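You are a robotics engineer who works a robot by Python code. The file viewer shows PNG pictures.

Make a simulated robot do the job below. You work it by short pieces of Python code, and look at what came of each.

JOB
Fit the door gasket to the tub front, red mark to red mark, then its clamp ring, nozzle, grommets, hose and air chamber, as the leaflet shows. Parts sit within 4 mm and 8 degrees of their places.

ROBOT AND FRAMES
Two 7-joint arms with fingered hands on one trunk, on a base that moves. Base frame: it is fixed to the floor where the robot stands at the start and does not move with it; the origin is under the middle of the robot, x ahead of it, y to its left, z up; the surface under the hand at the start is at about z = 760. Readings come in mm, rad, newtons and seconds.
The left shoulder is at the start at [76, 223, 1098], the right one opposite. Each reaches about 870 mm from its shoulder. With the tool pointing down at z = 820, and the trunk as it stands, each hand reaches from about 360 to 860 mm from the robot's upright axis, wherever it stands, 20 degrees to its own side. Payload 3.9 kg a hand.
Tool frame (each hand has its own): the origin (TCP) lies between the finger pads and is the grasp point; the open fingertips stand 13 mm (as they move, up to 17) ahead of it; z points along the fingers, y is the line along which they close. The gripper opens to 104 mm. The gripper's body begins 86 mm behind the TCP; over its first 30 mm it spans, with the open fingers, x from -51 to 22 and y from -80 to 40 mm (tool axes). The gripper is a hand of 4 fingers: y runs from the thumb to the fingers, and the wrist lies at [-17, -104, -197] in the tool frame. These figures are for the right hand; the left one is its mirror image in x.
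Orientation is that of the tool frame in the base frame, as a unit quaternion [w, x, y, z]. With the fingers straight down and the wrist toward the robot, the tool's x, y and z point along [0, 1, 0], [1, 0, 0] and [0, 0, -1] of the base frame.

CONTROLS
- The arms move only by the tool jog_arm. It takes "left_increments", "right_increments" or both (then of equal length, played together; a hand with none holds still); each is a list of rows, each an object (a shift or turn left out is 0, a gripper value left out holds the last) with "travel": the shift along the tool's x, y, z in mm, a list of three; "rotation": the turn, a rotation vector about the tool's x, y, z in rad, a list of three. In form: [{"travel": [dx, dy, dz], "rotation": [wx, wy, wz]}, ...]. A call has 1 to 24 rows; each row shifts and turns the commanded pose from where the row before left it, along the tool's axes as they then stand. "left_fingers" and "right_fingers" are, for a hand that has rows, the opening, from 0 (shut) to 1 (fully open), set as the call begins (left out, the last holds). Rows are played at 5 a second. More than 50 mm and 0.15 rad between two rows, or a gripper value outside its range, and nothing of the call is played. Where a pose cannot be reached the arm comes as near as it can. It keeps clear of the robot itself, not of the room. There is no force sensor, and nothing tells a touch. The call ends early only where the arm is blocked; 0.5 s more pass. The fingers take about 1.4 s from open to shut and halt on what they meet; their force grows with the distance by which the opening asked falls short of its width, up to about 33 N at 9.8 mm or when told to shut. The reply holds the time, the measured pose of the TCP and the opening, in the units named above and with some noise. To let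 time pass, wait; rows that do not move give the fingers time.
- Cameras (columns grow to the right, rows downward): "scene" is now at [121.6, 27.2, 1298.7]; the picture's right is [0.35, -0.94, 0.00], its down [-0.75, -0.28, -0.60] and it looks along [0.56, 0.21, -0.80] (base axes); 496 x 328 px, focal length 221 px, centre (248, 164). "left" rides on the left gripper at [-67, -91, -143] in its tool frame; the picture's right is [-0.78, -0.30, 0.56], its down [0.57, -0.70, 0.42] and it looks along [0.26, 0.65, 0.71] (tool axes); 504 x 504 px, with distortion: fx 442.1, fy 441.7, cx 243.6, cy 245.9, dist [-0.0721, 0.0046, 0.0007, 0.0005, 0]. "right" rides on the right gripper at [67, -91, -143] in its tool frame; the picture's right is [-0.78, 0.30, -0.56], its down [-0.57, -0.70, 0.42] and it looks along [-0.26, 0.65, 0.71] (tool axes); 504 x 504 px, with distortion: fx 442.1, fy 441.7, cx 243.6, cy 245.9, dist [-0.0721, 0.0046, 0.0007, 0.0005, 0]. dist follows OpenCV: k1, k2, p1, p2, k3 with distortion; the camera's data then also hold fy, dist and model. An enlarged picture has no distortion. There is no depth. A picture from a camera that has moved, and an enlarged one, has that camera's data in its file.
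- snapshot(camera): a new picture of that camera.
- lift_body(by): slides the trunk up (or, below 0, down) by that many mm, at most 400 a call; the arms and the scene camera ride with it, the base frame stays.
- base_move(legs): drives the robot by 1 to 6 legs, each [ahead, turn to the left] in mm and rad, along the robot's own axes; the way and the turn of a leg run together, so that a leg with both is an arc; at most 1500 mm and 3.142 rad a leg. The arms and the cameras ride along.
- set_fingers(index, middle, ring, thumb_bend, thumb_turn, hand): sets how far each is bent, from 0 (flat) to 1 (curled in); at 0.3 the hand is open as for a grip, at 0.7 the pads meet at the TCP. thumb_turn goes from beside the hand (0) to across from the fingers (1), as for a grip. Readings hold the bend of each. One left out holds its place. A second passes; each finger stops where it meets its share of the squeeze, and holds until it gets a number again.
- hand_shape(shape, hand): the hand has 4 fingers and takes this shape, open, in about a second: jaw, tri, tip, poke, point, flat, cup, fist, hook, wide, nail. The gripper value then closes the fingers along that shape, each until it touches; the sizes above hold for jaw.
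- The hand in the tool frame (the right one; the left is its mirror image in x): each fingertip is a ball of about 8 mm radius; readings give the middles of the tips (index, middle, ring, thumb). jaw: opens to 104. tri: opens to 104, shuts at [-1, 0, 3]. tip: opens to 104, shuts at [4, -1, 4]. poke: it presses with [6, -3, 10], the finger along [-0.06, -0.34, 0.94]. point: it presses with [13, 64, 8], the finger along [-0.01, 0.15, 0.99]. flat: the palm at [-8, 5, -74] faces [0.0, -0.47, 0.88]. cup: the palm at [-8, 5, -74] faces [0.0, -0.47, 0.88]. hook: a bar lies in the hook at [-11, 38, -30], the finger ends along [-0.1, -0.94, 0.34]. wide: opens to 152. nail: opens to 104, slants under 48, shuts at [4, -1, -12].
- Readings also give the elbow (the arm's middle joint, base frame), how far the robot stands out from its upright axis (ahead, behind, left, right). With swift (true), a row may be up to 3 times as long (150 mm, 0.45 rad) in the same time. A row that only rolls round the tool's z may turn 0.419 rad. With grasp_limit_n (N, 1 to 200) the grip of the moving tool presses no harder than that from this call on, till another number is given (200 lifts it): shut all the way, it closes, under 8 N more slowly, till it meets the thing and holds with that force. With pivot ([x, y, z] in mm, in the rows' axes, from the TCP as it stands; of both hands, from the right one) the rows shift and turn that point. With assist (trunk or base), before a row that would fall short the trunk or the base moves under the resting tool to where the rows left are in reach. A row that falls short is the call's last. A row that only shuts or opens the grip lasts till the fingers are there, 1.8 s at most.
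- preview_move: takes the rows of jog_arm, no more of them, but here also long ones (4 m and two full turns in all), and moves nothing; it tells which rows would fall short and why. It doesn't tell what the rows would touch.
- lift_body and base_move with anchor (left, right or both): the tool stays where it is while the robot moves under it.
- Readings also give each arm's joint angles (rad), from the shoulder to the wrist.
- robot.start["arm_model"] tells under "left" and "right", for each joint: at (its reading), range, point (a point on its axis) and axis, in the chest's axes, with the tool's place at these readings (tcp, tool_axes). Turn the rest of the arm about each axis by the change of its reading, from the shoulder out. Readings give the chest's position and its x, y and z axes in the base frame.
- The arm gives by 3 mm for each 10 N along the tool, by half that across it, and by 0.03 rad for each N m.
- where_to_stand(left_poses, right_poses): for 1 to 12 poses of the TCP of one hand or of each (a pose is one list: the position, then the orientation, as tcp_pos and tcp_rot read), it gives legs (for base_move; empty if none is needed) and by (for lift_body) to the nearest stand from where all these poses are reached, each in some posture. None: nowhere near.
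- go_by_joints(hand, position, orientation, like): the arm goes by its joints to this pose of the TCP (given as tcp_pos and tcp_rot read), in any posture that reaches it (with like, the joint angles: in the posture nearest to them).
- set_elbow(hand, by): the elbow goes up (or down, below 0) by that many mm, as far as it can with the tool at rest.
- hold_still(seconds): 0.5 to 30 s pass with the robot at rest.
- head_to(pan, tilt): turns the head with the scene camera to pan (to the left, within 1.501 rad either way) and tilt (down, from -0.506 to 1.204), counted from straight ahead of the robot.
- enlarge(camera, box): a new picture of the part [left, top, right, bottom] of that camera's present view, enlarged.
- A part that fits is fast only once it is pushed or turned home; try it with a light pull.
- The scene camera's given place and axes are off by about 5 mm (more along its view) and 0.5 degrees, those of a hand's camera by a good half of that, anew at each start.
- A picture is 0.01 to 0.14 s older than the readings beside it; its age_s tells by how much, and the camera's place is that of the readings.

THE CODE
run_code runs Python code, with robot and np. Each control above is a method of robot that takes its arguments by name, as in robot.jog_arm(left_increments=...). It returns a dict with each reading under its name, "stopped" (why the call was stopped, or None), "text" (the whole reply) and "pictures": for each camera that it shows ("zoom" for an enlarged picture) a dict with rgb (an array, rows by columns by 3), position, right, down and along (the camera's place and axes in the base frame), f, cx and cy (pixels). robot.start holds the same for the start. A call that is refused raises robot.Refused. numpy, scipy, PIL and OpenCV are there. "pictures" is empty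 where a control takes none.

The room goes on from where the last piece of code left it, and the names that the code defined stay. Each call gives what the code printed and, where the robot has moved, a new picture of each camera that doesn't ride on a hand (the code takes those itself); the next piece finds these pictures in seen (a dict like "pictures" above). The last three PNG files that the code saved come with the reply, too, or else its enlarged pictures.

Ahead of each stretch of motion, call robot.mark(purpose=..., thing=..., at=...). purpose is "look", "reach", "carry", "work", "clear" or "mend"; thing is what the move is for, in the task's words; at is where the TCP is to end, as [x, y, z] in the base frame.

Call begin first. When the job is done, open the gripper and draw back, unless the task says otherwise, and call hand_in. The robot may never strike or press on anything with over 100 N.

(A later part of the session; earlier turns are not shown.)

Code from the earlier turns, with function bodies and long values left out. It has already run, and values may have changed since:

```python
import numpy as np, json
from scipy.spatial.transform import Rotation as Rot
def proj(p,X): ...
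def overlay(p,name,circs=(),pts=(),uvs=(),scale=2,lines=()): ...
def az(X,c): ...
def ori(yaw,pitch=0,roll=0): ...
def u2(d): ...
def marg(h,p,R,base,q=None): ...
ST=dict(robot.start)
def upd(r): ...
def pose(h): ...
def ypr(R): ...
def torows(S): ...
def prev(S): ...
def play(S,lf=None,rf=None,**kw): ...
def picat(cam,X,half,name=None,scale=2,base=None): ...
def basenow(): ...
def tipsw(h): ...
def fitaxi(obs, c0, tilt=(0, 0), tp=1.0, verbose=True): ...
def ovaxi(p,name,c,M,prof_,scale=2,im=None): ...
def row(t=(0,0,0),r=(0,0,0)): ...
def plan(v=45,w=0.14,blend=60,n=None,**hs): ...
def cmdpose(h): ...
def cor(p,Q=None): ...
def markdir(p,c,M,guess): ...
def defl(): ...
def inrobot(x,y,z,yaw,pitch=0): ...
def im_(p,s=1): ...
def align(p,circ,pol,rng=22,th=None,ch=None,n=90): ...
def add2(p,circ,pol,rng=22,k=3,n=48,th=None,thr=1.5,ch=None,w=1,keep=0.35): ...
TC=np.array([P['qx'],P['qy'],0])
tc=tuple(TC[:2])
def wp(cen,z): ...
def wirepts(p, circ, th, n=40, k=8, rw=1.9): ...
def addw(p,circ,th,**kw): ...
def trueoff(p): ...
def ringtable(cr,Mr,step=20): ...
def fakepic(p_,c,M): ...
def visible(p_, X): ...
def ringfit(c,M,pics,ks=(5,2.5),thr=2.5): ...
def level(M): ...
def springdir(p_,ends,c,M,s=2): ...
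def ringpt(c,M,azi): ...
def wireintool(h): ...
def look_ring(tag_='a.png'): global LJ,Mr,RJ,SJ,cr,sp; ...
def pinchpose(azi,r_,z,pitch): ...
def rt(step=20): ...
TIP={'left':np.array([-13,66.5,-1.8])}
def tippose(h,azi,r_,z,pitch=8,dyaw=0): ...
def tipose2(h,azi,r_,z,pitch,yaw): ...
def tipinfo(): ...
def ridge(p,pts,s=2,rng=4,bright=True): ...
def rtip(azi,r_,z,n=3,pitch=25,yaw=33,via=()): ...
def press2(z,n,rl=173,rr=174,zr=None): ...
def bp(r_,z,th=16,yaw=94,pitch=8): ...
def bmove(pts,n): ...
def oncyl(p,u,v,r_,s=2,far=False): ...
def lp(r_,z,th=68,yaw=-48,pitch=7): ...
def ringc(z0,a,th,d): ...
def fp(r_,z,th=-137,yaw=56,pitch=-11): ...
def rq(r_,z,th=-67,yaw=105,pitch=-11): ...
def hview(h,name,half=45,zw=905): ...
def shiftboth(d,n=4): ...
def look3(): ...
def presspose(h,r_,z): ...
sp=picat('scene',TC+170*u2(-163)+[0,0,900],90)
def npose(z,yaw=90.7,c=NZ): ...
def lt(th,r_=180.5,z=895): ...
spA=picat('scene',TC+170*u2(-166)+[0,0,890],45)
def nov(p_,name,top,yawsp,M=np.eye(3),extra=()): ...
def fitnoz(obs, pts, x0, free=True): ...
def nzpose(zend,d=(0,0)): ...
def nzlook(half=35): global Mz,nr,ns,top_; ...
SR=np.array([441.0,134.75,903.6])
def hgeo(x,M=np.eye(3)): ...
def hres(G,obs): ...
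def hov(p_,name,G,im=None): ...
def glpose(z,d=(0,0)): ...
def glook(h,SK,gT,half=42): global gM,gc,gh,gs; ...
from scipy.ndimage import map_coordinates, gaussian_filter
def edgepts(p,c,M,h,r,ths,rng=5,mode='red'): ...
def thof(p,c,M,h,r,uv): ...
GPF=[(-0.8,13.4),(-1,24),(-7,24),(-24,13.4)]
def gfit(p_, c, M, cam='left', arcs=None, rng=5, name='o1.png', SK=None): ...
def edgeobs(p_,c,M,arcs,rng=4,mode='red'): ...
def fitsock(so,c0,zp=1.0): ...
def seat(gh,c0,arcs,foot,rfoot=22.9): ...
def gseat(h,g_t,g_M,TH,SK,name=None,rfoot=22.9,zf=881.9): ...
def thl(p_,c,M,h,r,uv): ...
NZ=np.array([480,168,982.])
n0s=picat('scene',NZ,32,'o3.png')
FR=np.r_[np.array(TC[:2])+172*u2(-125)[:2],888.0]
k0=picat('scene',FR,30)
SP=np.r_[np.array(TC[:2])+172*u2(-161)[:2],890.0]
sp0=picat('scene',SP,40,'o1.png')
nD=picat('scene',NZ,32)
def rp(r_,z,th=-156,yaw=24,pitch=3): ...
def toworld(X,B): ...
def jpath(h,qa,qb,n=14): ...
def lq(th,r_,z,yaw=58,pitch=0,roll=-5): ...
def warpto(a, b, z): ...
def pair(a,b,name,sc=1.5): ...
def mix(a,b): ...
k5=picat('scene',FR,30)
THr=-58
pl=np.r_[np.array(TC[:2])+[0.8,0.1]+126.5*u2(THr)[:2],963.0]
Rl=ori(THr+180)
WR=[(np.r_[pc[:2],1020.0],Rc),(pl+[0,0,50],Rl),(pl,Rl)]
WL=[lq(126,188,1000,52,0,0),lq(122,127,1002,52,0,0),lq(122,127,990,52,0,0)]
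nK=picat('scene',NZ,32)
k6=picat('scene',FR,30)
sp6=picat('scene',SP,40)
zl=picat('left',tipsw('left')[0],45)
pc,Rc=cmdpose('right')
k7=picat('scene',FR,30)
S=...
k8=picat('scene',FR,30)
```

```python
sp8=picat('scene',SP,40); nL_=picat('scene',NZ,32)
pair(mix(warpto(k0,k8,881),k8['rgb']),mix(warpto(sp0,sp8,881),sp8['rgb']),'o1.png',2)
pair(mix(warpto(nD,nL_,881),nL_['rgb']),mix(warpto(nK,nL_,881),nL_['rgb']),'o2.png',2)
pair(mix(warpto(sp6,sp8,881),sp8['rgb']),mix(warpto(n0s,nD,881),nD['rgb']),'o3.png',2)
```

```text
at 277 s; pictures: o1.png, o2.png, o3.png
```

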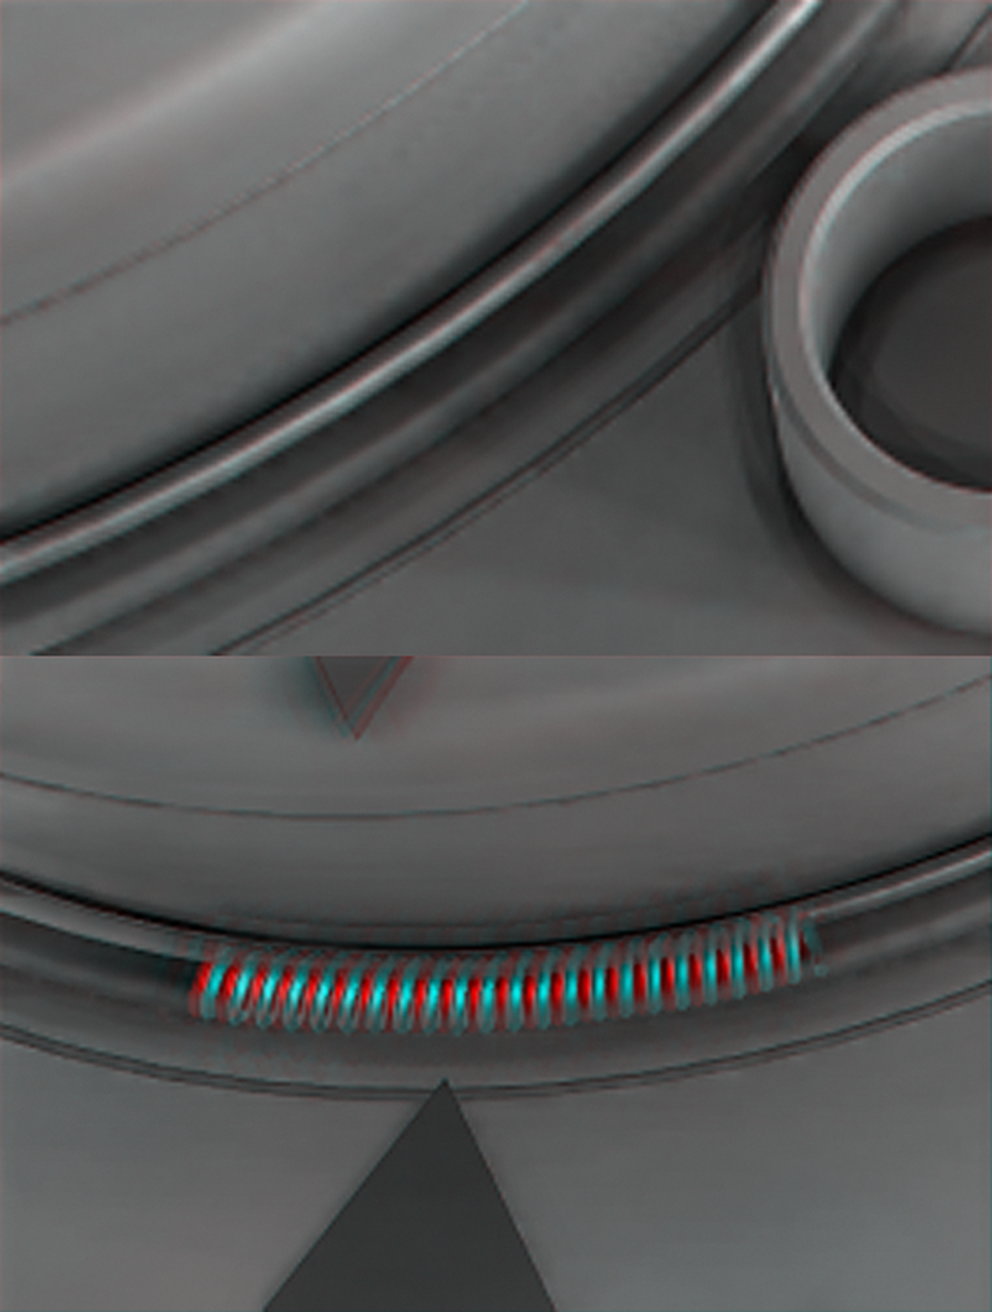

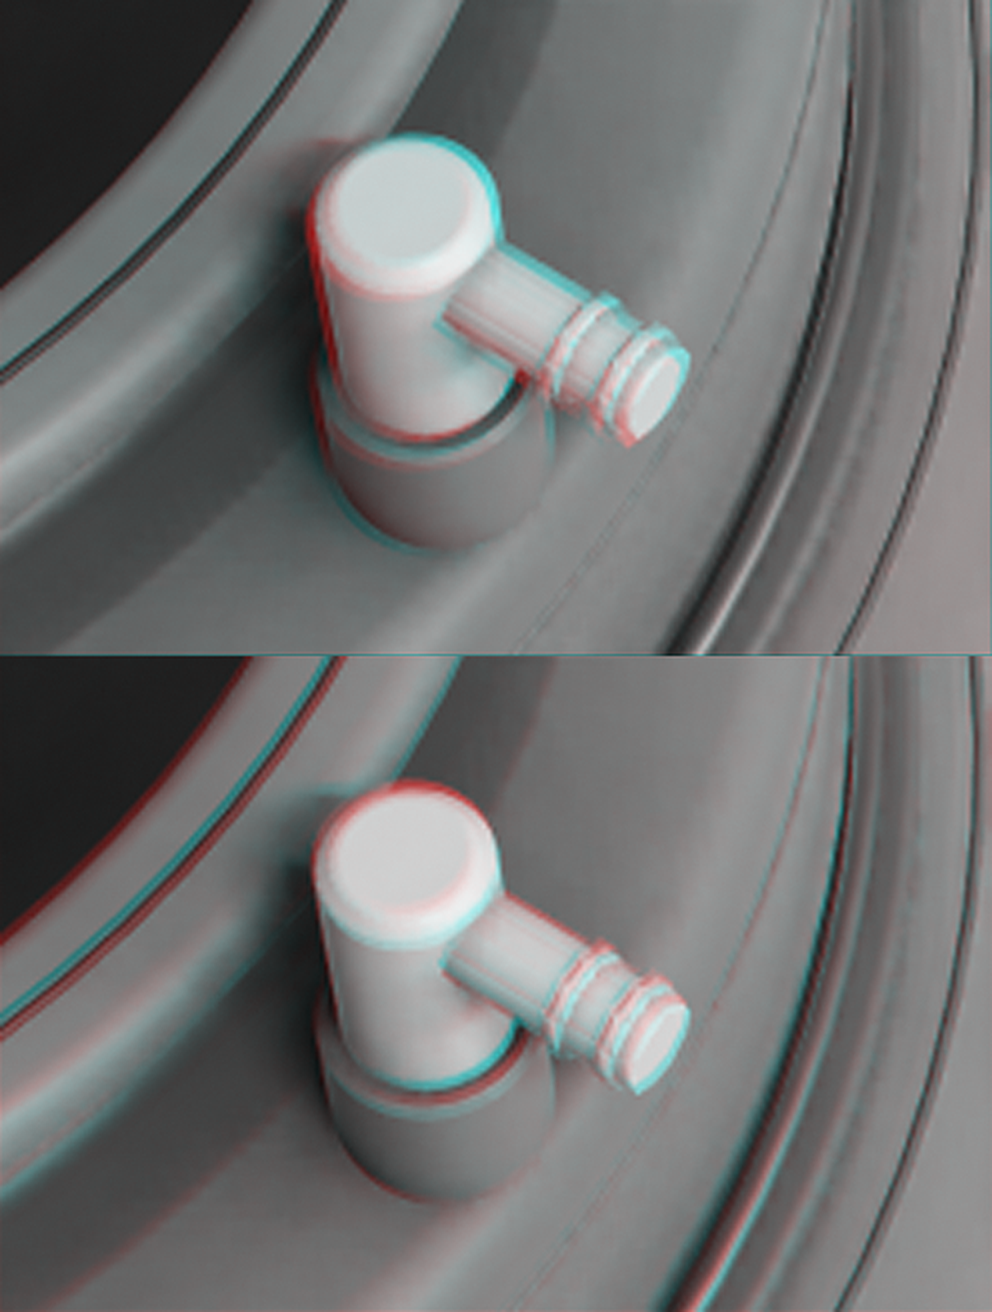

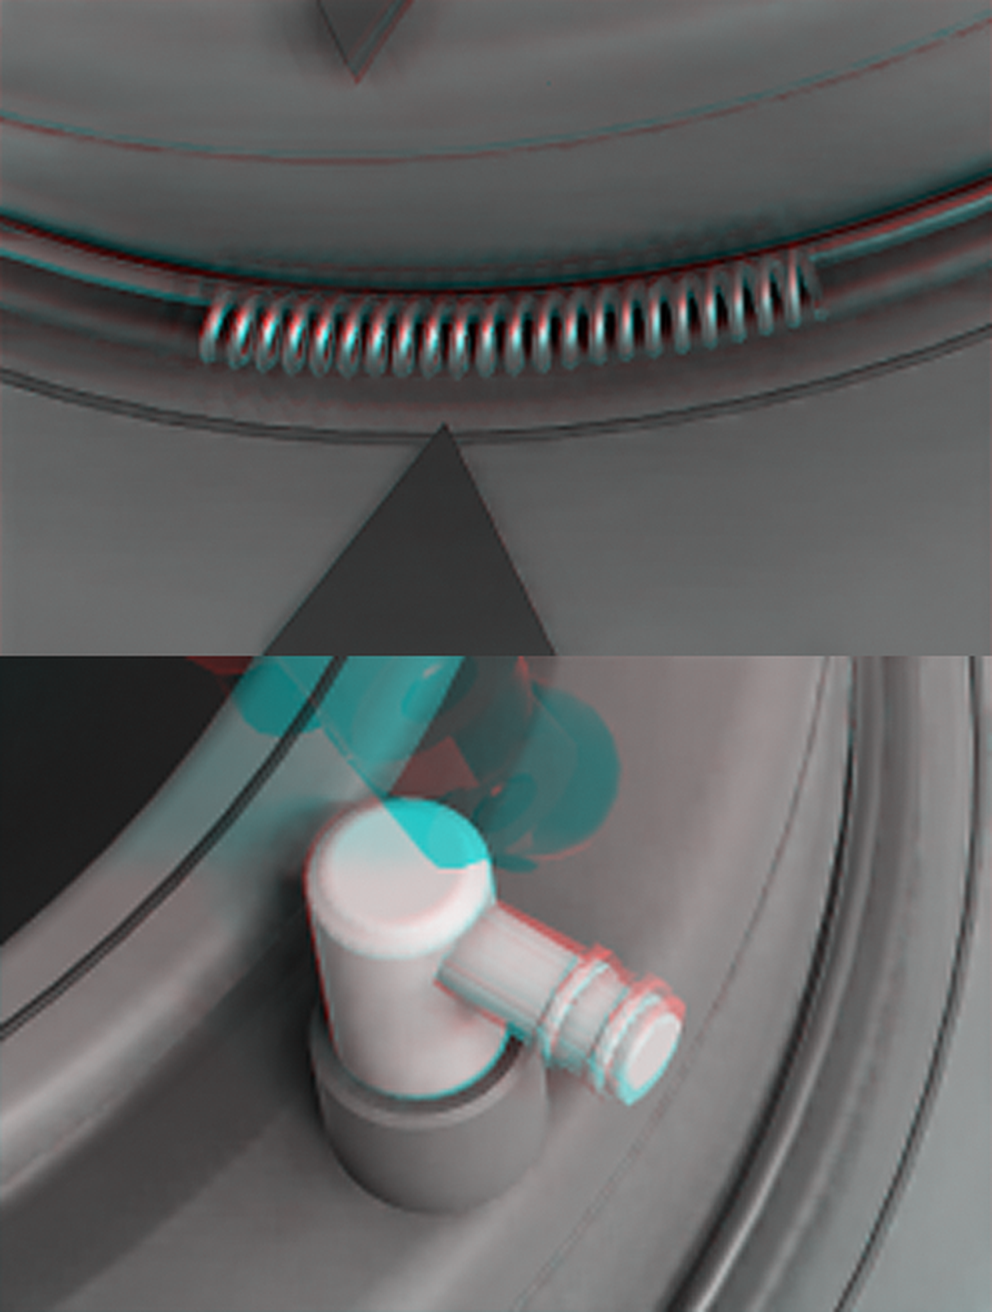

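```python
def reg3(pairs,verbose=True):
    # pairs: (a,b,tubpatch,[(box,z)...]) boxes at scale 2 in b; returns translation of the part from a to b
    A=[];Y=[]
    def grads(wa,b,box):
        x0,y0,x1,y1=[int(v/2) for v in box]; ga=gaussian_filter(wa.astype(float).mean(2),1.6); gb=gaussian_filter(b['rgb'].astype(float).mean(2),1.6)
        ga-=gaussian_filter(ga,8); gb-=gaussian_filter(gb,8)
        yy,xx=np.mgrid[y0:y1,x0:x1]; d=np.zeros(2)
        gy,gx=np.gradient(gb); J=np.c_[gx[yy,xx].ravel(),gy[yy,xx].ravel()]; H=J.T@J
        w,V=np.linalg.eigh(H); 
        for it in range(30):
            r=map_coordinates(ga,[yy-d[1],xx-d[0]],order=3).ravel()-gb[yy,xx].ravel()
            d+=np.linalg.solve(H+0.03*w[1]*np.eye(2),J.T@r)
        return d,w,V
    for a,b,tp,ps in pairs:
        dt,w,V=grads(warpto(a,b,881),b,tp); 
        if w[0]<0.05*w[1]: dt=V[:,1]*(V[:,1]@dt)
        q=cor(b)
        for box,z in ps:
            d,w,V=grads(warpto(a,b,z),b,box); d=d-dt
            u,v=(box[0]+box[2])/4,(box[1]+box[3])/4; dr=q['along']+(u-q['cx'])/q['f']*q['right']+(v-q['cy'])/q['f']*q['down']; X=q['position']+dr*(z-q['position'][2])/dr[2]
            Jx=(proj(q,X+np.eye(3))-proj(q,X)).T
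            for k in ((0,1) if w[0]>0.12*w[1] else (1,)):
                A.append(V[:,k]@Jx); Y.append(V[:,k]@d)
                if verbose: print(box,'n',V[:,k].round(2),'shift px %.2f'%Y[-1],'per mm',A[-1].round(2),'tub',dt.round(2))
    A=np.array(A);Y=np.array(Y); x=np.linalg.lstsq(A,Y,rcond=None)[0]; print('t',x,'res',(A@x-Y).round(2),'sd',0.2*np.sqrt(np.diag(np.linalg.inv(A.T@A))))
    return x
reg3([(sp6,sp8,(380,400,520,500),[((310,10,420,100),945),((50,100,200,180),929),((400,130,560,185),929),((780,20,950,110),929)]),
      (k6,k8,(780,100,980,600),[((20,230,200,340),929),((350,10,520,150),929)]),
      (nK,nL_,(860,100,990,640),[((30,200,250,400),977),((200,10,380,180),977),((310,480,560,580),950),((740,20,860,300),929)])])
```

```text
(310, 10, 420, 100) n [ 0.5  -0.87] shift px -2.00 per mm [ 4.45 -1.    0.95] tub [0.49 0.55]
(310, 10, 420, 100) n [-0.87 -0.5 ] shift px -2.32 per mm [0.29 3.99 1.83] tub [0.49 0.55]
(50, 100, 200, 180) n [-0.15  0.99] shift px 2.83 per mm [-4.23 -0.51 -1.43] tub [0.49 0.55]
(400, 130, 560, 185) n [0.08 1.  ] shift px 3.35 per mm [-3.82 -1.43 -1.71] tub [0.49 0.55]
(780, 20, 950, 110) n [0.32 0.95] shift px 3.09 per mm [-3.17 -2.28 -1.83] tub [0.49 0.55]
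(20, 230, 200, 340) n [0.43 0.9 ] shift px 4.72 per mm [-3.85 -3.71 -2.5 ] tub [0.14 0.87]
(350, 10, 520, 150) n [-0.81  0.58] shift px -8.02 per mm [-4.59  3.55 -0.93] tub [0.14 0.87]
(350, 10, 520, 150) n [0.58 0.81] shift px 3.82 per mm [-3.02 -4.3  -2.36] tub [0.14 0.87]
(30, 200, 250, 400) n [0.69 0.73] shift px 4.12 per mm [-1.83 -4.11 -2.29] tub [0.55 0.12]
(200, 10, 380, 180) n [-0.78 -0.62] shift px -3.47 per mm [1.17 4.34 2.03] tub [0.55 0.12]
(310, 480, 560, 580) n [-0.84 -0.54] shift px -3.25 per mm [0.91 4.57 1.61] tub [0.55 0.12]
(310, 480, 560, 580) n [-0.54  0.84] shift px 2.43 per mm [-4.42  1.5  -1.79] tub [0.55 0.12]
(740, 20, 860, 300) n [-0.98 -0.17] shift px -1.01 per mm [-0.65  4.47  0.56] tub [0.55 0.12]
t [-0.47 -0.97  0.5 ] res [ 1.36 -0.79 -1.06 -1.01 -0.29 -0.54  6.26  0.62 -0.4  -0.29 -0.82 -2.71 -2.75] sd [0.06 0.05 0.16]
at 277 s; pictures: none, as the robot has not moved
```

```python
print(np.array(sp['position']),np.array(spA['position']),sp['poses']['left'][0],spA['poses']['left'][0])
pair(mix(warpto(sp,sp0,881),sp0['rgb']),mix(warpto(spA,sp0,881),sp0['rgb']),'o1.png',2)
pair(warpto(sp,sp0,881),sp8['rgb'],'o2.png',2)
def allpics():
    out=[]
    for k,v in globals().items():
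        if isinstance(v,dict) and 'rgb' in v and 'poses' in v: out.append((k,v['cam'],v['poses']['left'][0].round(),v['poses']['right'][0].round(),round(v['f'])))
    return out
for x in allpics()[-75:]: print(x)
```

```text
[ 205.6   41.4 1489.3] [ 205.6   41.3 1487.8] [419.6 534.  919.6] [308.8 375.6 903. ]
('l1', 'left', array([403., 550., 972.]), array([619., 350., 983.]), 442)
('r2', 'right', array([562., 533., 962.]), array([376., 145., 904.]), 442)
('l2', 'left', array([562., 533., 962.]), array([376., 145., 904.]), 442)
('fl', 'scene', array([299., 369., 898.]), array([625., 102., 897.]), 3534)
('fr', 'scene', array([299., 369., 898.]), array([625., 102., 897.]), 3534)
('zr', 'right', array([418., 536., 898.]), array([658., 123., 897.]), 1226)
('zl', 'left', array([412., 389., 992.]), array([597., 215., 963.]), 1212)
('zs_', 'scene', array([442., 546., 967.]), array([701., 305., 964.]), 2753)
('zq', 'right', array([441., 544., 968.]), array([711., 311., 953.]), 642)
('zl2', 'left', array([562., 535., 955.]), array([710., 309., 957.]), 2627)
('zr2', 'right', array([562., 537., 963.]), array([710., 309., 956.]), 1572)
('r_', 'right', array([354., 428., 918.]), array([ 493.,  140., 1053.]), 442)
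('sp2', 'scene', array([318., 227., 896.]), array([ 627.,  242., 1046.]), 2513)
('spA', 'scene', array([309., 376., 903.]), array([785.,  75., 893.]), 2204)
('spB', 'scene', array([310., 359., 904.]), array([785.,  75., 893.]), 2209)
('A_', 'scene', array([418., 536., 898.]), array([658., 123., 897.]), 3220)
('B_', 'left', array([ 421.,  316., 1050.]), array([ 627.,   43., 1050.]), 2429)
('C_', 'scene', array([  98.,  616., 1168.]), array([ 366.,  347., 1183.]), 2382)
('spC', 'scene', array([311., 356., 904.]), array([784.,  76., 891.]), 2204)
('nr', 'right', array([354., 429., 936.]), array([ 491.,  142., 1053.]), 1844)
('hs_', 'scene', array([310., 358., 903.]), array([783.,  76., 891.]), 1455)
('ns', 'scene', array([354., 429., 936.]), array([ 491.,  142., 1053.]), 2765)
('hl', 'scene', array([252., 511., 851.]), array([786.,  77., 872.]), 3534)
('lg', 'left', array([252., 511., 851.]), array([786.,  77., 871.]), 1238)
('nA', 'right', array([353., 432., 946.]), array([483., 178., 994.]), 1602)
('nB', 'right', array([353., 432., 946.]), array([482., 177., 997.]), 1627)
('nC', 'right', array([353., 432., 946.]), array([482., 176., 991.]), 1606)
('h0', 'scene', array([250., 512., 786.]), array([482., 177., 995.]), 2035)
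('HA', 'scene', array([250., 512., 786.]), array([482., 177., 995.]), 2035)
('HB', 'left', array([ 421.,  316., 1050.]), array([ 627.,   43., 1050.]), 2368)
('HC', 'scene', array([  98.,  616., 1168.]), array([ 366.,  347., 1183.]), 1811)
('gh', 'left', array([352., 432., 925.]), array([ 491.,  140., 1054.]), 1064)
('spD', 'scene', array([354., 429., 936.]), array([ 491.,  142., 1053.]), 2502)
('nr2', 'right', array([354., 428., 918.]), array([ 493.,  140., 1053.]), 1858)
('spE', 'scene', array([354., 428., 918.]), array([ 493.,  140., 1053.]), 2507)
('z1', 'left', array([352., 434., 917.]), array([ 493.,  143., 1052.]), 2791)
('z2', 'left', array([355., 426., 925.]), array([ 492.,  143., 1053.]), 3245)
('gr', 'right', array([356., 429., 924.]), array([ 492.,  142., 1053.]), 2782)
('gh2', 'left', array([352., 434., 917.]), array([ 493.,  143., 1052.]), 1029)
('pp', 'left', array([353., 432., 946.]), array([ 493.,  142., 1052.]), 1135)
('n0s', 'scene', array([353., 432., 946.]), array([ 493.,  142., 1052.]), 2994)
('nAs', 'scene', array([353., 432., 946.]), array([483., 178., 994.]), 3235)
('nBs', 'scene', array([353., 432., 946.]), array([482., 177., 997.]), 3235)
('k0', 'scene', array([353., 432., 946.]), array([627., 245., 963.]), 3467)
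('k1', 'scene', array([353., 432., 946.]), array([627., 246., 962.]), 3467)
('hh', 'right', array([353., 432., 946.]), array([627., 246., 962.]), 442)
('s1_', 'scene', array([353., 432., 946.]), array([627., 246., 962.]), 1790)
('k2', 'scene', array([353., 434., 945.]), array([628., 246., 962.]), 3467)
('s2_', 'scene', array([353., 434., 945.]), array([628., 246., 962.]), 1789)
('sp0', 'scene', array([352., 433., 945.]), array([ 629.,  242., 1043.]), 2502)
('nD', 'scene', array([352., 433., 945.]), array([ 629.,  242., 1043.]), 2994)
('sp1', 'scene', array([317., 228., 910.]), array([ 629.,  244., 1044.]), 2498)
('sp3', 'scene', array([345., 420., 950.]), array([483., 176., 994.]), 2498)
('nE', 'right', array([345., 420., 950.]), array([483., 176., 994.]), 1620)
('k3', 'scene', array([345., 420., 950.]), array([483., 176., 994.]), 3478)
('s3_', 'scene', array([345., 420., 950.]), array([483., 176., 994.]), 1793)
('nF', 'right', array([346., 419., 949.]), array([484., 177., 995.]), 1620)
('nG', 'right', array([344., 419., 951.]), array([482., 178., 993.]), 1605)
('nGs', 'scene', array([344., 419., 951.]), array([482., 178., 993.]), 3006)
('nH', 'right', array([345., 421., 952.]), array([481., 181., 995.]), 1605)
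('nHs', 'scene', array([345., 421., 952.]), array([481., 181., 995.]), 2994)
('nI', 'right', array([345., 421., 952.]), array([481., 178., 999.]), 1622)
('nIs', 'scene', array([345., 421., 952.]), array([481., 178., 999.]), 2994)
('k4', 'scene', array([345., 421., 952.]), array([481., 178., 999.]), 3467)
('sp4', 'scene', array([345., 421., 952.]), array([481., 178., 999.]), 2507)
('k5', 'scene', array([345., 421., 952.]), array([486., 176., 996.]), 3467)
('sp5', 'scene', array([345., 421., 952.]), array([486., 176., 996.]), 2507)
('nJs', 'scene', array([345., 421., 952.]), array([486., 176., 996.]), 3002)
('nK', 'scene', array([412., 389., 991.]), array([598., 215., 963.]), 2994)
('k6', 'scene', array([412., 389., 992.]), array([597., 215., 963.]), 3478)
('sp6', 'scene', array([412., 389., 992.]), array([597., 215., 963.]), 2498)
('k7', 'scene', array([413., 390., 979.]), array([597., 215., 961.]), 3478)
('k8', 'scene', array([414., 389., 998.]), array([597., 216., 961.]), 3467)
('sp8', 'scene', array([414., 389., 998.]), array([597., 216., 961.]), 2498)
('nL_', 'scene', array([414., 389., 998.]), array([597., 216., 961.]), 2994)
at 277 s; pictures: o1.png, o2.png
```

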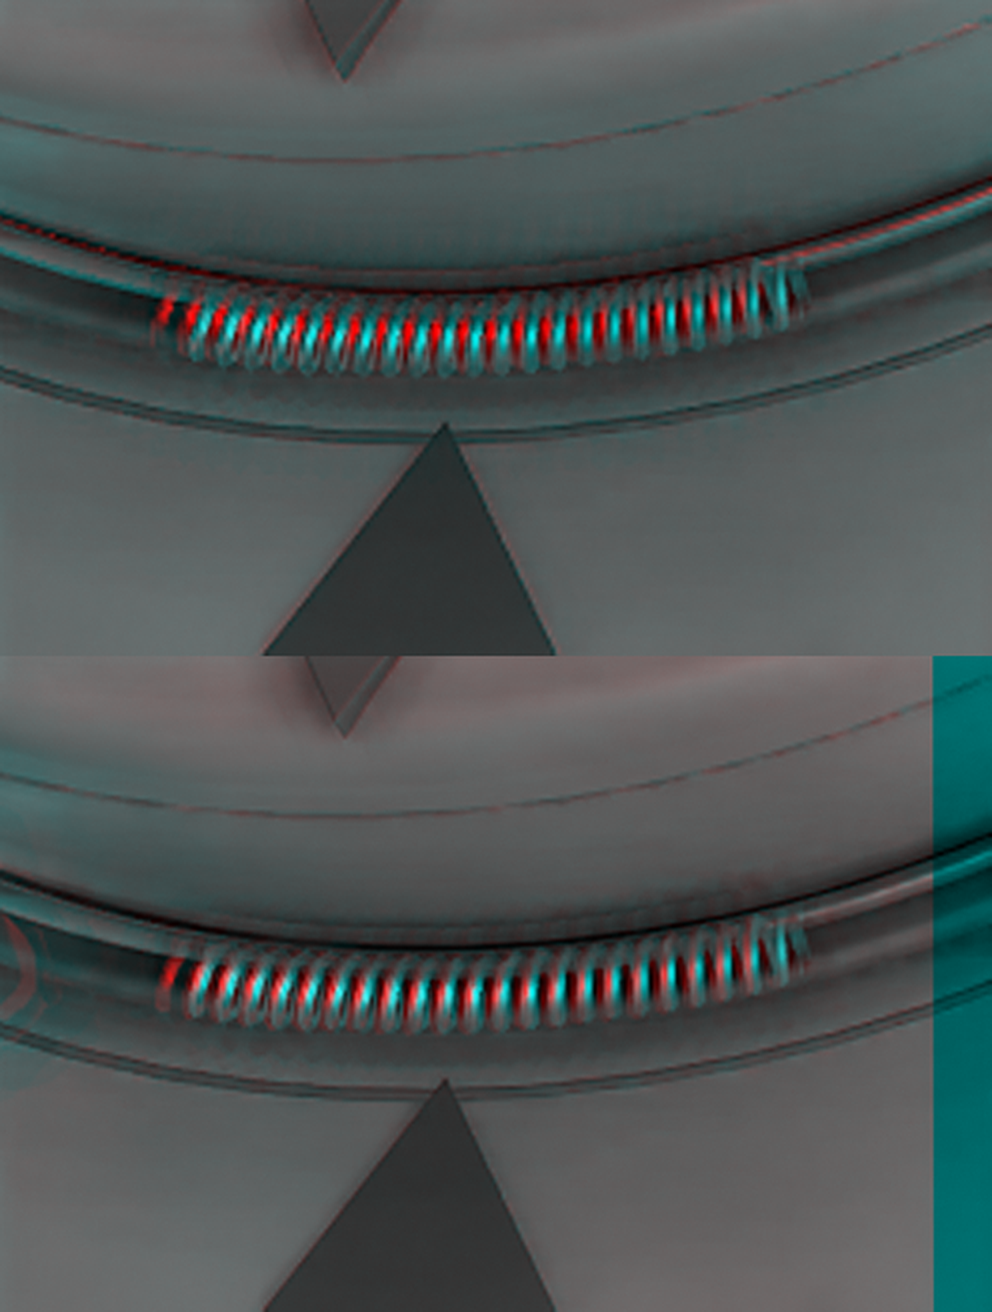

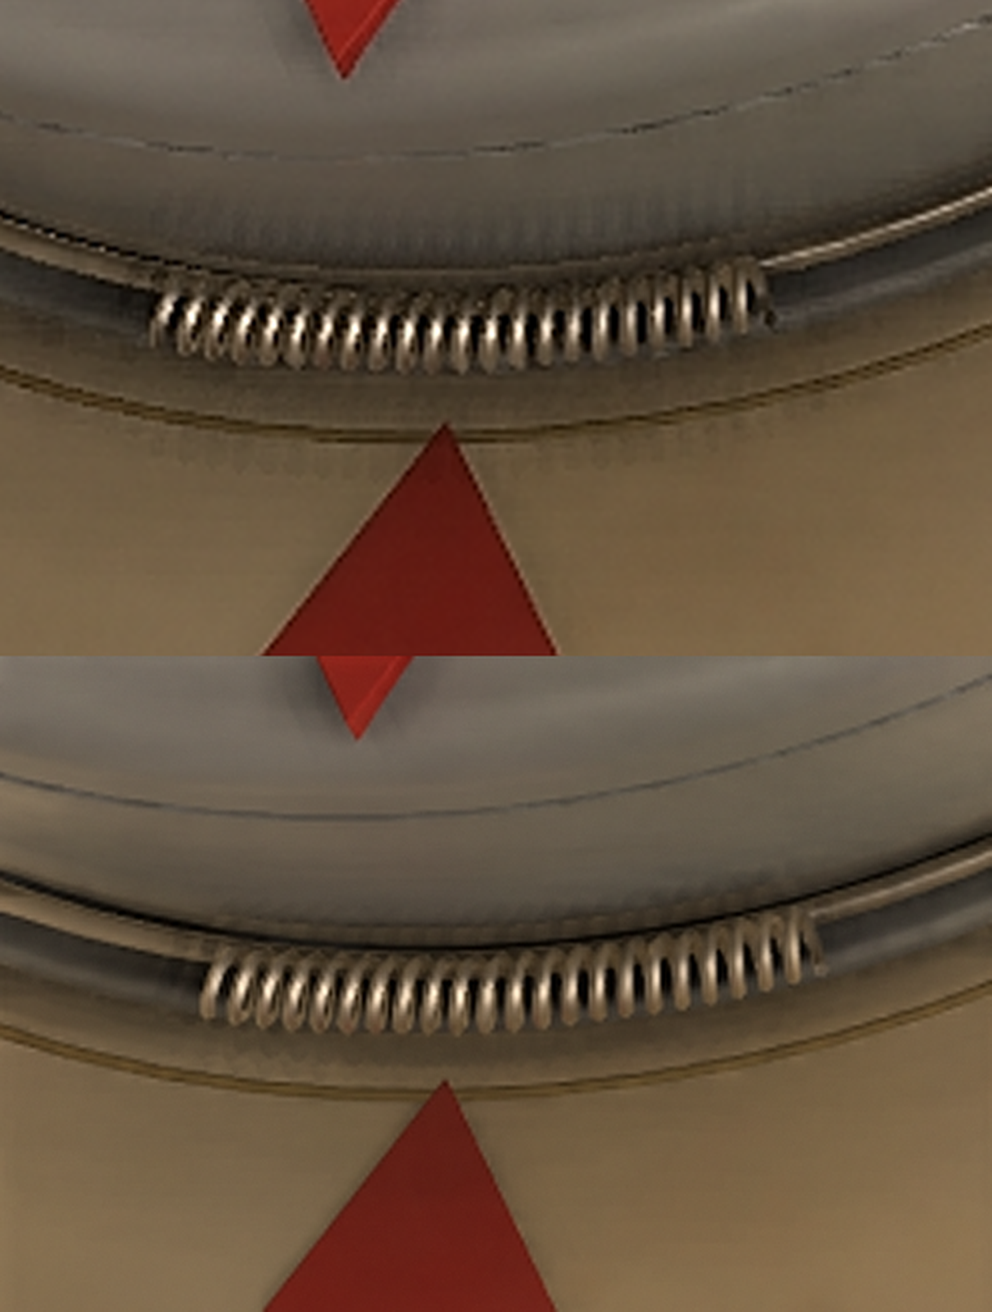

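```python
pc,Rc=cmdpose('right'); z0=961.3
robot.mark(purpose='work',thing='door gasket',at=[float(pc[0]),float(pc[1]),z0])
zz_=lambda z:(np.r_[pc[:2],z],Rc)
S={'left':[cmdpose('left')]+[lq(122,127,z,52,0,0) for z in(993,986,981,977,977,981,986)],'right':[(pc,Rc)]+[zz_(z) for z in(963,961,959,956.5,956.5,959,961)]}
play(S)
robot.mark(purpose='clear',thing='door gasket',at=[float(pc[0]),float(pc[1]),1030.0])
S={'left':[cmdpose('left')]+[lq(122,127,z,52,0,0) for z in(992,998,1002,1004,1004,1004,1004,1004)],'right':[cmdpose('right')]+[zz_(z) for z in(961.5,963,967,978,996,1014,1026,1030)]}
play(S,rf=0.42)
k9=picat('scene',FR,30); sp9=picat('scene',SP,40); nM=picat('scene',NZ,32)
pair(mix(warpto(k8,k9,881),k9['rgb']),mix(warpto(nL_,nM,881),nM['rgb']),'o1.png',1.5)
```

```text
left at [414.  388.4 986.4] miss [ 0.55 -0.21  0.9 ] rot miss deg [-0.07  0.15 -0.07] w 96.1 q [0.075, 0.574, -0.569, 2.285, -0.063, -1.723, 1.131]
right at [596.6 216.2 962.6] miss [-1.13  0.41  1.6 ] rot miss deg [ 0.25 -0.06  0.18] w 12.2 q [1.227, 0.846, -1.538, 1.288, -0.874, 0.876, 1.787]
left at [ 414.   390.2 1003.4] miss [ 0.55  1.59 -0.1 ] rot miss deg [-0.07  0.15 -0.07] w 96.1 q [0.099, 0.569, -0.543, 2.316, -0.04, -1.775, 1.108]
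right at [ 597.4  215.3 1030.9] miss [-0.33 -0.49  0.9 ] rot miss deg [-0.09 -0.15  0.18] w 43.6 q [1.333, 0.929, -1.513, 1.375, -0.871, 0.951, 1.887]
at 282 s; pictures: scene, o1.png
```

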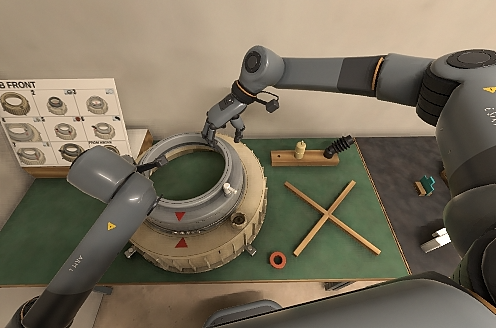

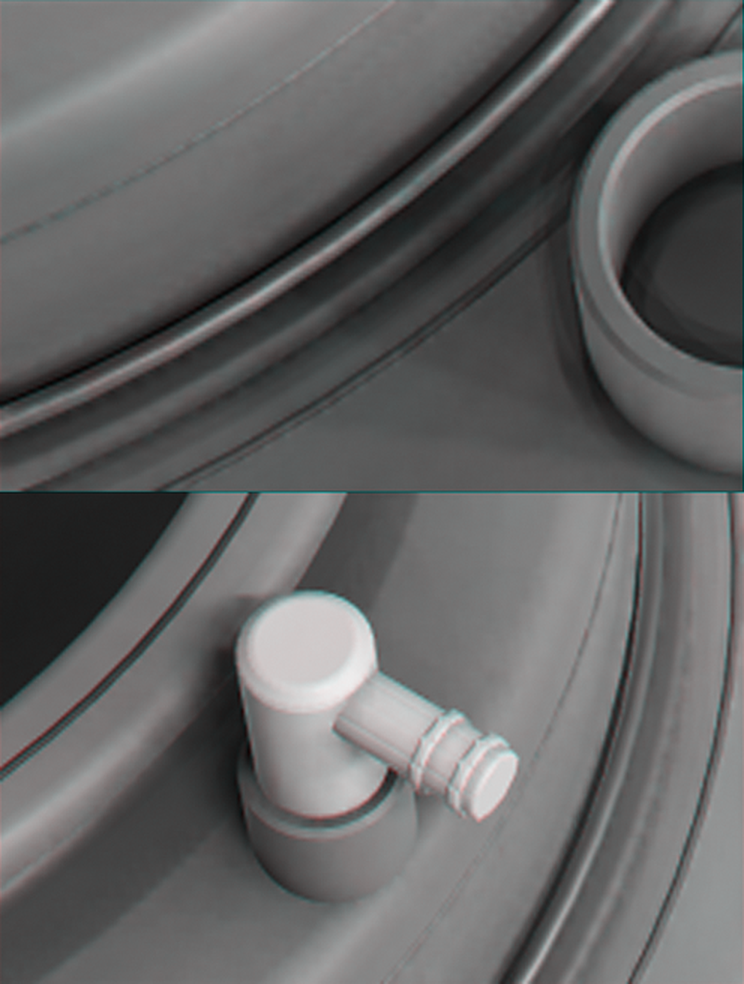

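```python
B=basenow(); q0=np.array(ST['right_joint angles']); pc,Rc=cmdpose('right')
def track(h,W,q,B=None,n=8,pr=True):
    B=B or basenow(); D=[cmdpose(h)]+W; out=[]
    for (a,Ra),(b,Rb) in zip(D[:-1],D[1:]):
        for f in np.linspace(0,1,n+1)[1:]:
            R_=Rot.from_rotvec(Rot.from_matrix(Rb@Ra.T).as_rotvec()*f).as_matrix()@Ra
            m,q,pts=marg(h,a+(b-a)*f,R_,B,q)
        if pr: print(b.round(),round(ypr(Rb)[0]),round(m,2),q.round(2),'elbow',toworld(pts[3],B)[0].round())
    return q
def rows_to(h,W):
    return torows([cmdpose(h)]+W)
G=np.array([394.9,1.75,785.5])
W=[(np.array([600,100,1030.]),ori(170)),(np.array([540,10,980.]),ori(235)),(np.array([460,-20,920.]),ori(300)),(G+[0,0,60],ori(345)),(G,ori(345)),(np.array([420,60,900.]),ori(335)),(SR+[0,0,40],ori(325)),(SR+[0,0,8],ori(325))]
track('right',W,q0)
r=robot.preview_move(right_increments=rows_to('right',W)); print(r['text'])
W2=[(np.array([600,100,1030.]),ori(90)),(np.array([540,10,980.]),ori(50)),(np.array([460,-20,920.]),ori(20)),(G+[0,0,60],ori(0)),(G,ori(0)),(np.array([420,60,900.]),ori(-20)),(SR+[0,0,40],ori(-35)),(SR+[0,0,8],ori(-35))]
track('right',W2,q0)
r=robot.preview_move(right_increments=rows_to('right',W2)); print(r['text'])
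```

```text
[ 600.  100. 1030.] 170 0.5 [ 1.32  1.   -1.52  1.32 -0.87  1.51  1.1 ] elbow [ 555. -201. 1301.]
[540.  10. 980.] -125 0.38 [ 1.49  1.02 -1.83  1.67 -1.22  1.63  0.35] elbow [ 555. -196. 1338.]
[460. -20. 920.] -60 0.4 [ 1.57  0.83 -2.03  2.12 -1.83  1.53  0.02] elbow [ 558. -142. 1337.]
[395.   2. 846.] -15 0.29 [ 1.62  0.28 -2.27  2.14 -2.2   1.4   0.03] elbow [ 513.    2. 1302.]
[395.   2. 786.] -15 0.27 [ 1.42  0.26 -2.3   1.97 -2.33  1.41 -0.02] elbow [ 513.  -13. 1242.]
[420.  60. 900.] -25 0.44 [ 1.74  0.4  -2.1   2.07 -1.94  1.41 -0.13] elbow [ 521.  -15. 1352.]
[441. 135. 944.] -35 0.55 [ 1.82  0.39 -1.98  1.85 -1.68  1.45 -0.26] elbow [ 511.   -5. 1376.]
[441. 135. 912.] -35 0.56 [ 1.74  0.34 -2.01  1.79 -1.74  1.44 -0.25] elbow [ 512.    2. 1348.]
every row is in reach
right fingertips at the last pose, as now bent (base frame): [[471.0, 125.0, 907.0], [459.0, 109.0, 907.0], [418.0, 114.0, 965.0], [416.0, 152.0, 908.0]]
[ 600.  100. 1030.] 90 0.58 [ 1.31  1.42 -1.62  1.86 -1.07  0.58  2.42] elbow [ 512. -309. 1344.]
[540.  10. 980.] 50 0.17 [-0.28  0.21  0.18  2.34 -2.58  1.5   2.75] elbow [ 232. -250. 1016.]
[460. -20. 920.] 20 -1.17 [-0.91 -0.2  -0.09  2.51 -2.86  1.09  2.91] elbow [  39. -182. 1090.]
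[395.   2. 846.] 0 -5.46 [-1.15 -0.27 -0.7   2.51 -2.86  0.35  2.78] elbow [  -6. -153. 1145.]
[395.   2. 786.] 0 0.48 [-0.49  0.54 -0.96  2.03 -0.76 -1.27  1.6 ] elbow [ 192. -335. 1062.]
[420.  60. 900.] -20 0.39 [-0.52 -0.   -0.89  2.1  -1.   -1.62  1.37] elbow [ 126. -198. 1033.]
[441. 135. 944.] -35 0.09 [-0.25 -0.31 -0.84  1.83 -1.08 -1.89  1.49] elbow [ 165.  -89. 1029.]
[441. 135. 912.] -35 0.13 [-0.25 -0.27 -0.83  1.78 -1.02 -1.84  1.57] elbow [ 169. -101. 1025.]
right hand would fall short: row 3, 4, 5, 6, 7, 8 (row 3: joint 4, 5, 7 at its end (1 is at the shoulder); short by 39.0 mm and 0.209 rad; another posture of the arm reaches the last pose; with assist the robot looks for a place from which the rows are in reach)
right fingertips at the last pose, as now bent (base frame): [[471.0, 125.0, 907.0], [459.0, 109.0, 907.0], [418.0, 114.0, 965.0], [417.0, 152.0, 908.0]]
at 282 s; pictures: scene
```

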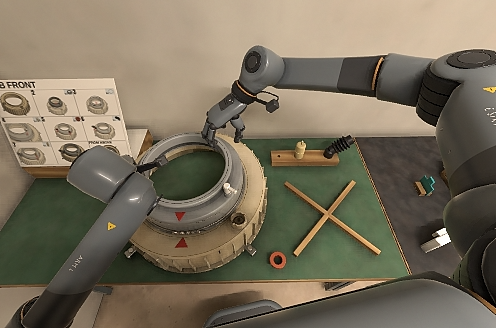

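```python
def tipsat(p,R,o,shape='jaw',h='right'):
    y=8+o*52; T=np.array([[9,y,4],[-11,y,4],[-32,y,0],[0,-y,3]],float)
    if h=='left': T[:,0]*=-1
    return T@R.T+p
gs=picat('scene',G-[0,0,8],90)
pts=[]
for yaw in(-35,-10): pts+=[tuple(t) for t in tipsat(G,ori(yaw),0.62)]
overlay(gs,'o1.png',pts=pts,circs=[(G[0],G[1],G[2]-1,24)])
gz=picat('scene',G-[0,0,8],34)
cG,MG=fitaxi([(gz,-1,24,edgepts(gz,G,np.eye(3),-1,24,np.arange(-80,90,10),8),1),(gz,-7,24,edgepts(gz,G,np.eye(3),-7,24,np.arange(120,250,10),8),1)],G,tp=.001)
ovaxi(gz,'o2.png',G,np.eye(3),GPF)
```

```text
centre [393.03   2.02 791.87] tilt deg x,y [0. 0.] rms 0.05
at 282 s; pictures: o1.png, o2.png
```

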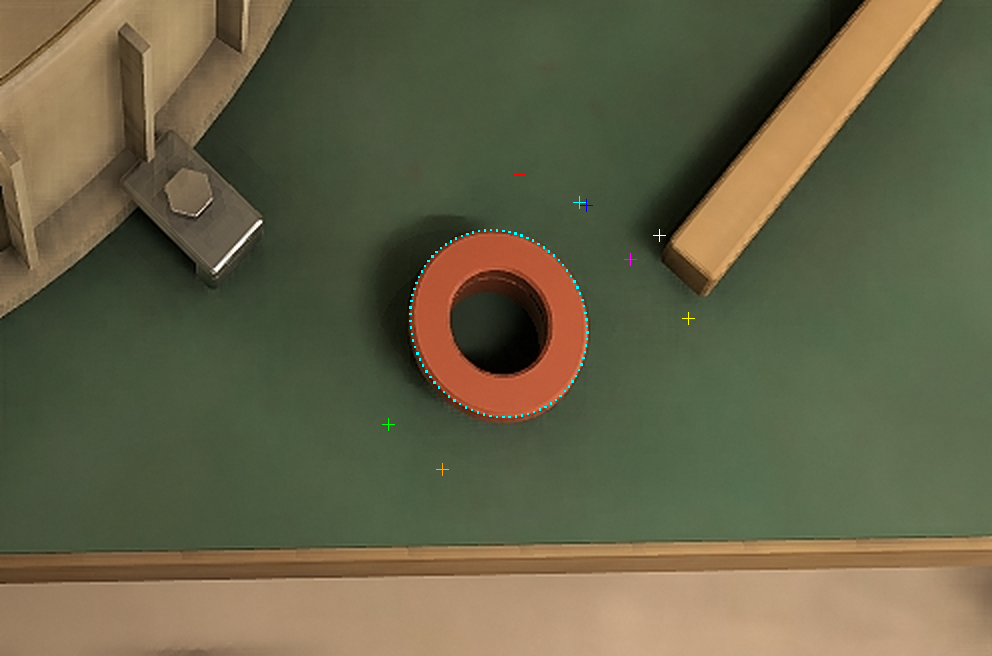

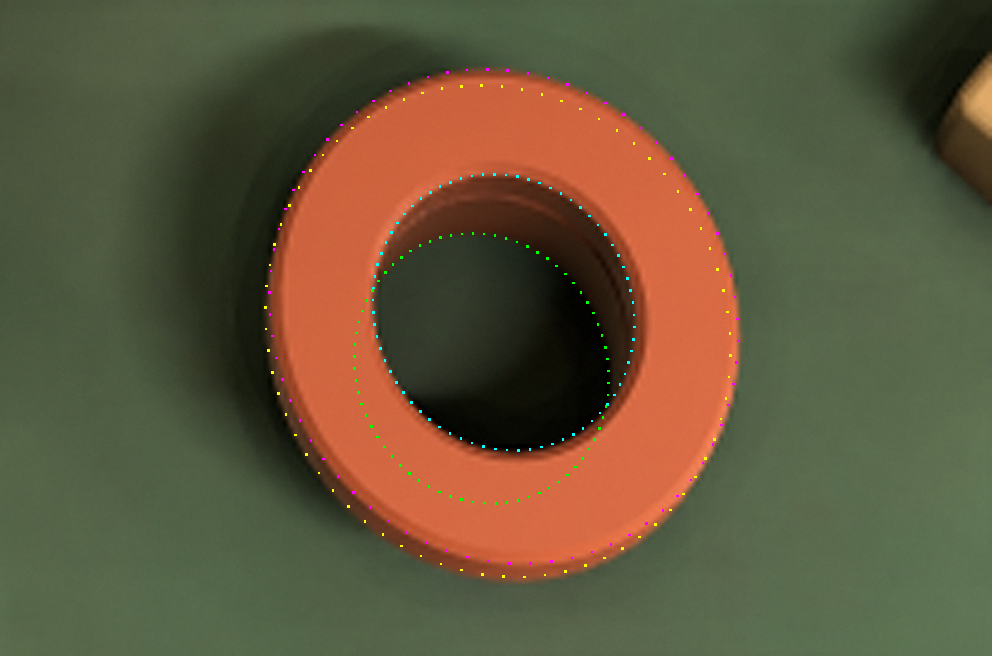

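```python
Rp=ori(345); gp=G-Rp@np.array([-0.8,-1.5,0.5])
W=[(np.array([585,110,1030.]),ori(180)),(np.array([520,20,975.]),ori(250)),(np.array([440,-5,900.]),ori(315)),(gp+[0,0,45],Rp),(gp,Rp)]
S=plan(right=W,v=45,w=0.145,blend=30); print(len(S['right']))
r=prev(S)
if 'fall short' not in r['text']:
    robot.mark(purpose='reach',thing='right grommet',at=[float(x) for x in gp])
    play(S,rf=0.6); defl()
    gh=picat('right',G-[0,0,12],45); ovaxi(gh,'o1.png',G,np.eye(3),GPF)
    kA=picat('scene',FR,30); spF=picat('scene',SP,40)
    pair(mix(warpto(k8,kA,881),kA['rgb']),mix(warpto(sp8,spF,881),spF['rgb']),'o2.png',1.5)
```

```text
31
30 rows: every row is in reach
right fingertips at the last pose, as now bent (base frame): [[428.0, 3.0, 782.0], [423.0, -16.0, 782.0], [382.0, -25.0, 840.0], [368.0, 10.0, 783.0]]
right at [396.    1.4 785. ] miss [-0.56 -0.73 -1.  ] rot miss deg [-0.25 -0.05 -0.21] w 60.9 q [1.272, 0.431, -2.171, 1.988, -2.466, 1.532, -0.18]
left meas-cmd [0.52 1.27 0.32] rot [-0.09  0.17 -0.06] z 1003.5 tips [ 63.2   0.   -7.2 -56.1  -9.9 -61.3  30.9 -27.2]
right meas-cmd [-0.4  -0.98  0.06] rot [-0.28 -0.05 -0.16] z 785.0 tips [ 39.2   3.9  38.8   3.5  -6.6 -54.  -40.    3. ]
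at 289 s; pictures: scene, o1.png, o2.png
```

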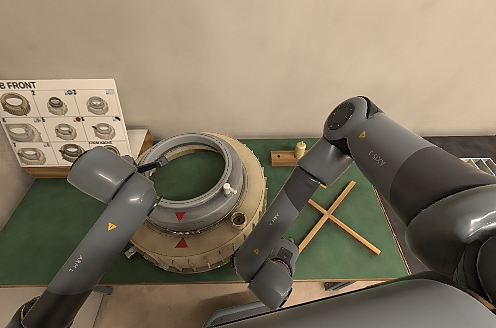

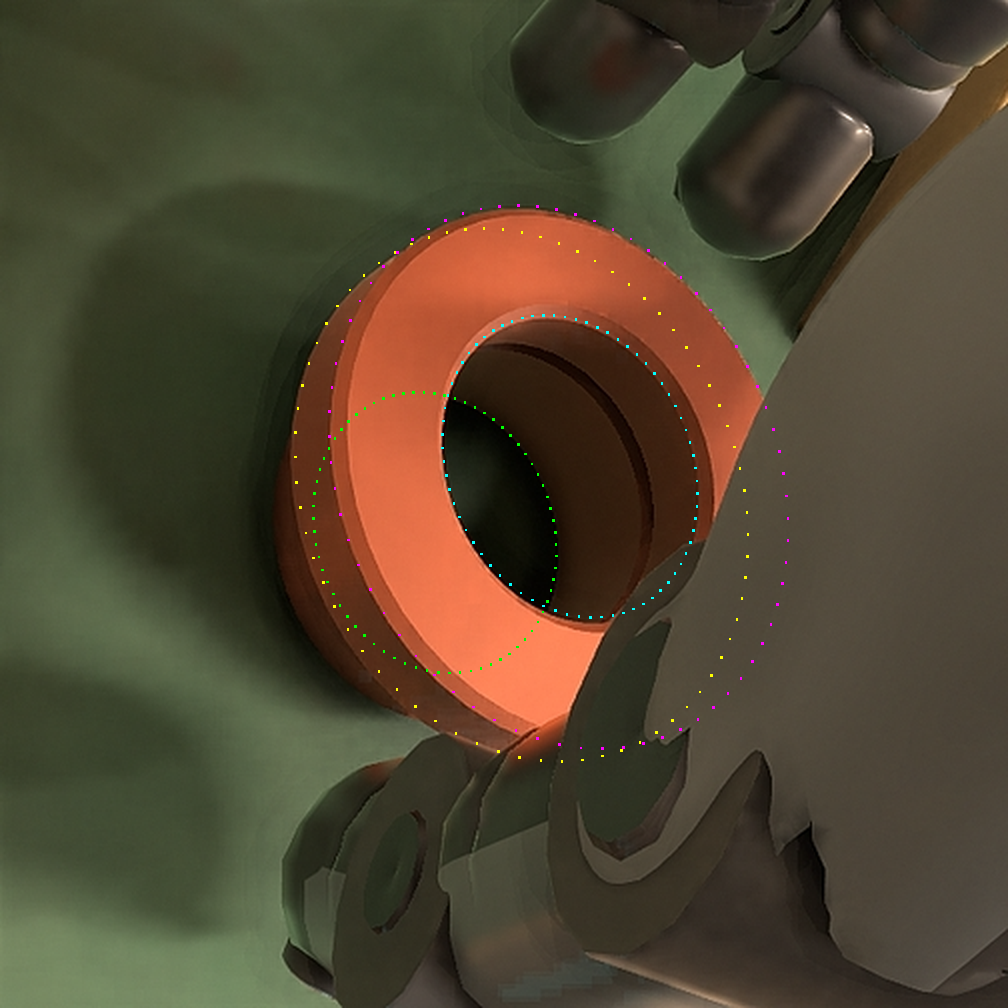

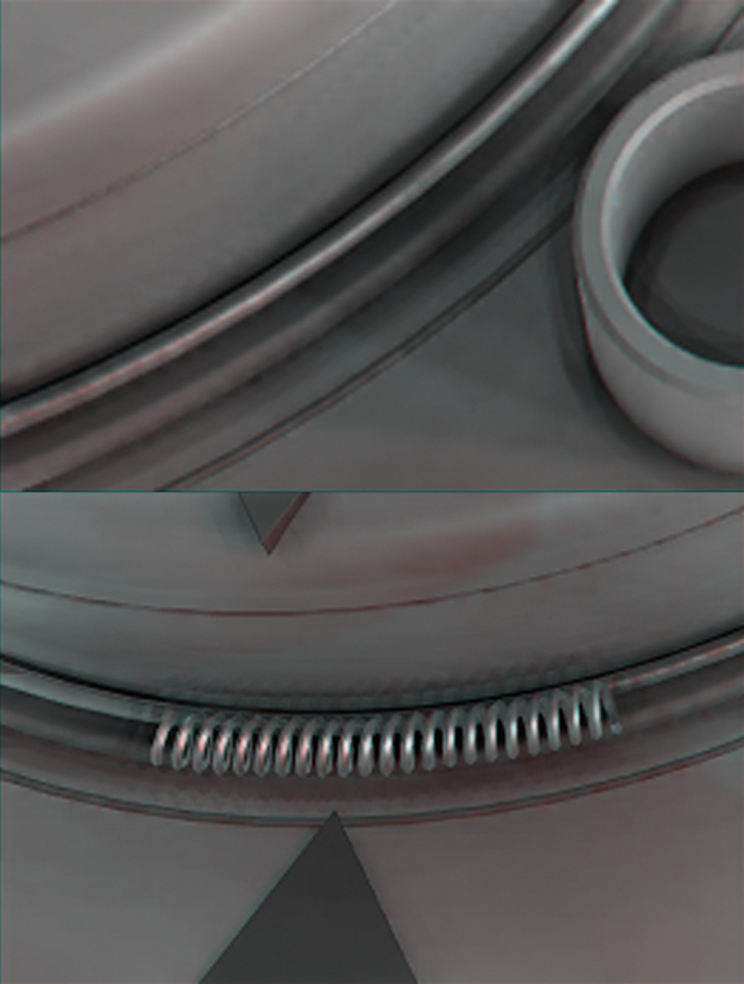

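```python
r=upd(robot.jog_arm(right_increments=[row()],right_fingers=0.3,grasp_limit_n=22)); print(ST['right_fingertips'],ST['right_gripper_width'])
p,R=pose('right'); gh=picat('right',G-[0,0,12],45)
g_t=np.array([-0.5,-2.2,0.0]); c0=p+R@g_t
ovaxi(gh,'o3.png',c0,np.eye(3),GPF)
pc,Rc=cmdpose('right'); Rs=ori(325)
tgt=SR+[0,0,24.5+5]-Rs@g_t
W=[(pc+[0,0,60],Rc),(np.array([412,45,925.]),ori(335)),(tgt+[-8,-16,14],Rs),(tgt+[0,0,8],Rs),(tgt,Rs)]
S=plan(right=W,v=36,blend=25); r=prev(S); print([s[0].round() for s in S['right']])
```

```text
[[9.4, 26.5, 3.7], [-10.9, 28.6, 3.9], [-30.3, -6.8, -59.5], [-1.5, -28.3, 2.9]] 38.4
10 rows: every row is in reach
right fingertips at the last pose, as now bent (base frame): [[470.0, 126.0, 929.0], [460.0, 108.0, 929.0], [420.0, 113.0, 993.0], [420.0, 149.0, 930.0]]
[array([397.,   2., 785.]), array([397.,   2., 792.]), array([397.,   2., 812.]), array([398.,   5., 845.]), array([403.,  18., 875.]), array([408.,  34., 904.]), array([415.,  56., 927.]), array([425.,  86., 937.]), array([435., 116., 945.]), array([443., 133., 940.]), array([443., 134., 933.])]
at 290 s; pictures: scene, o3.png
```

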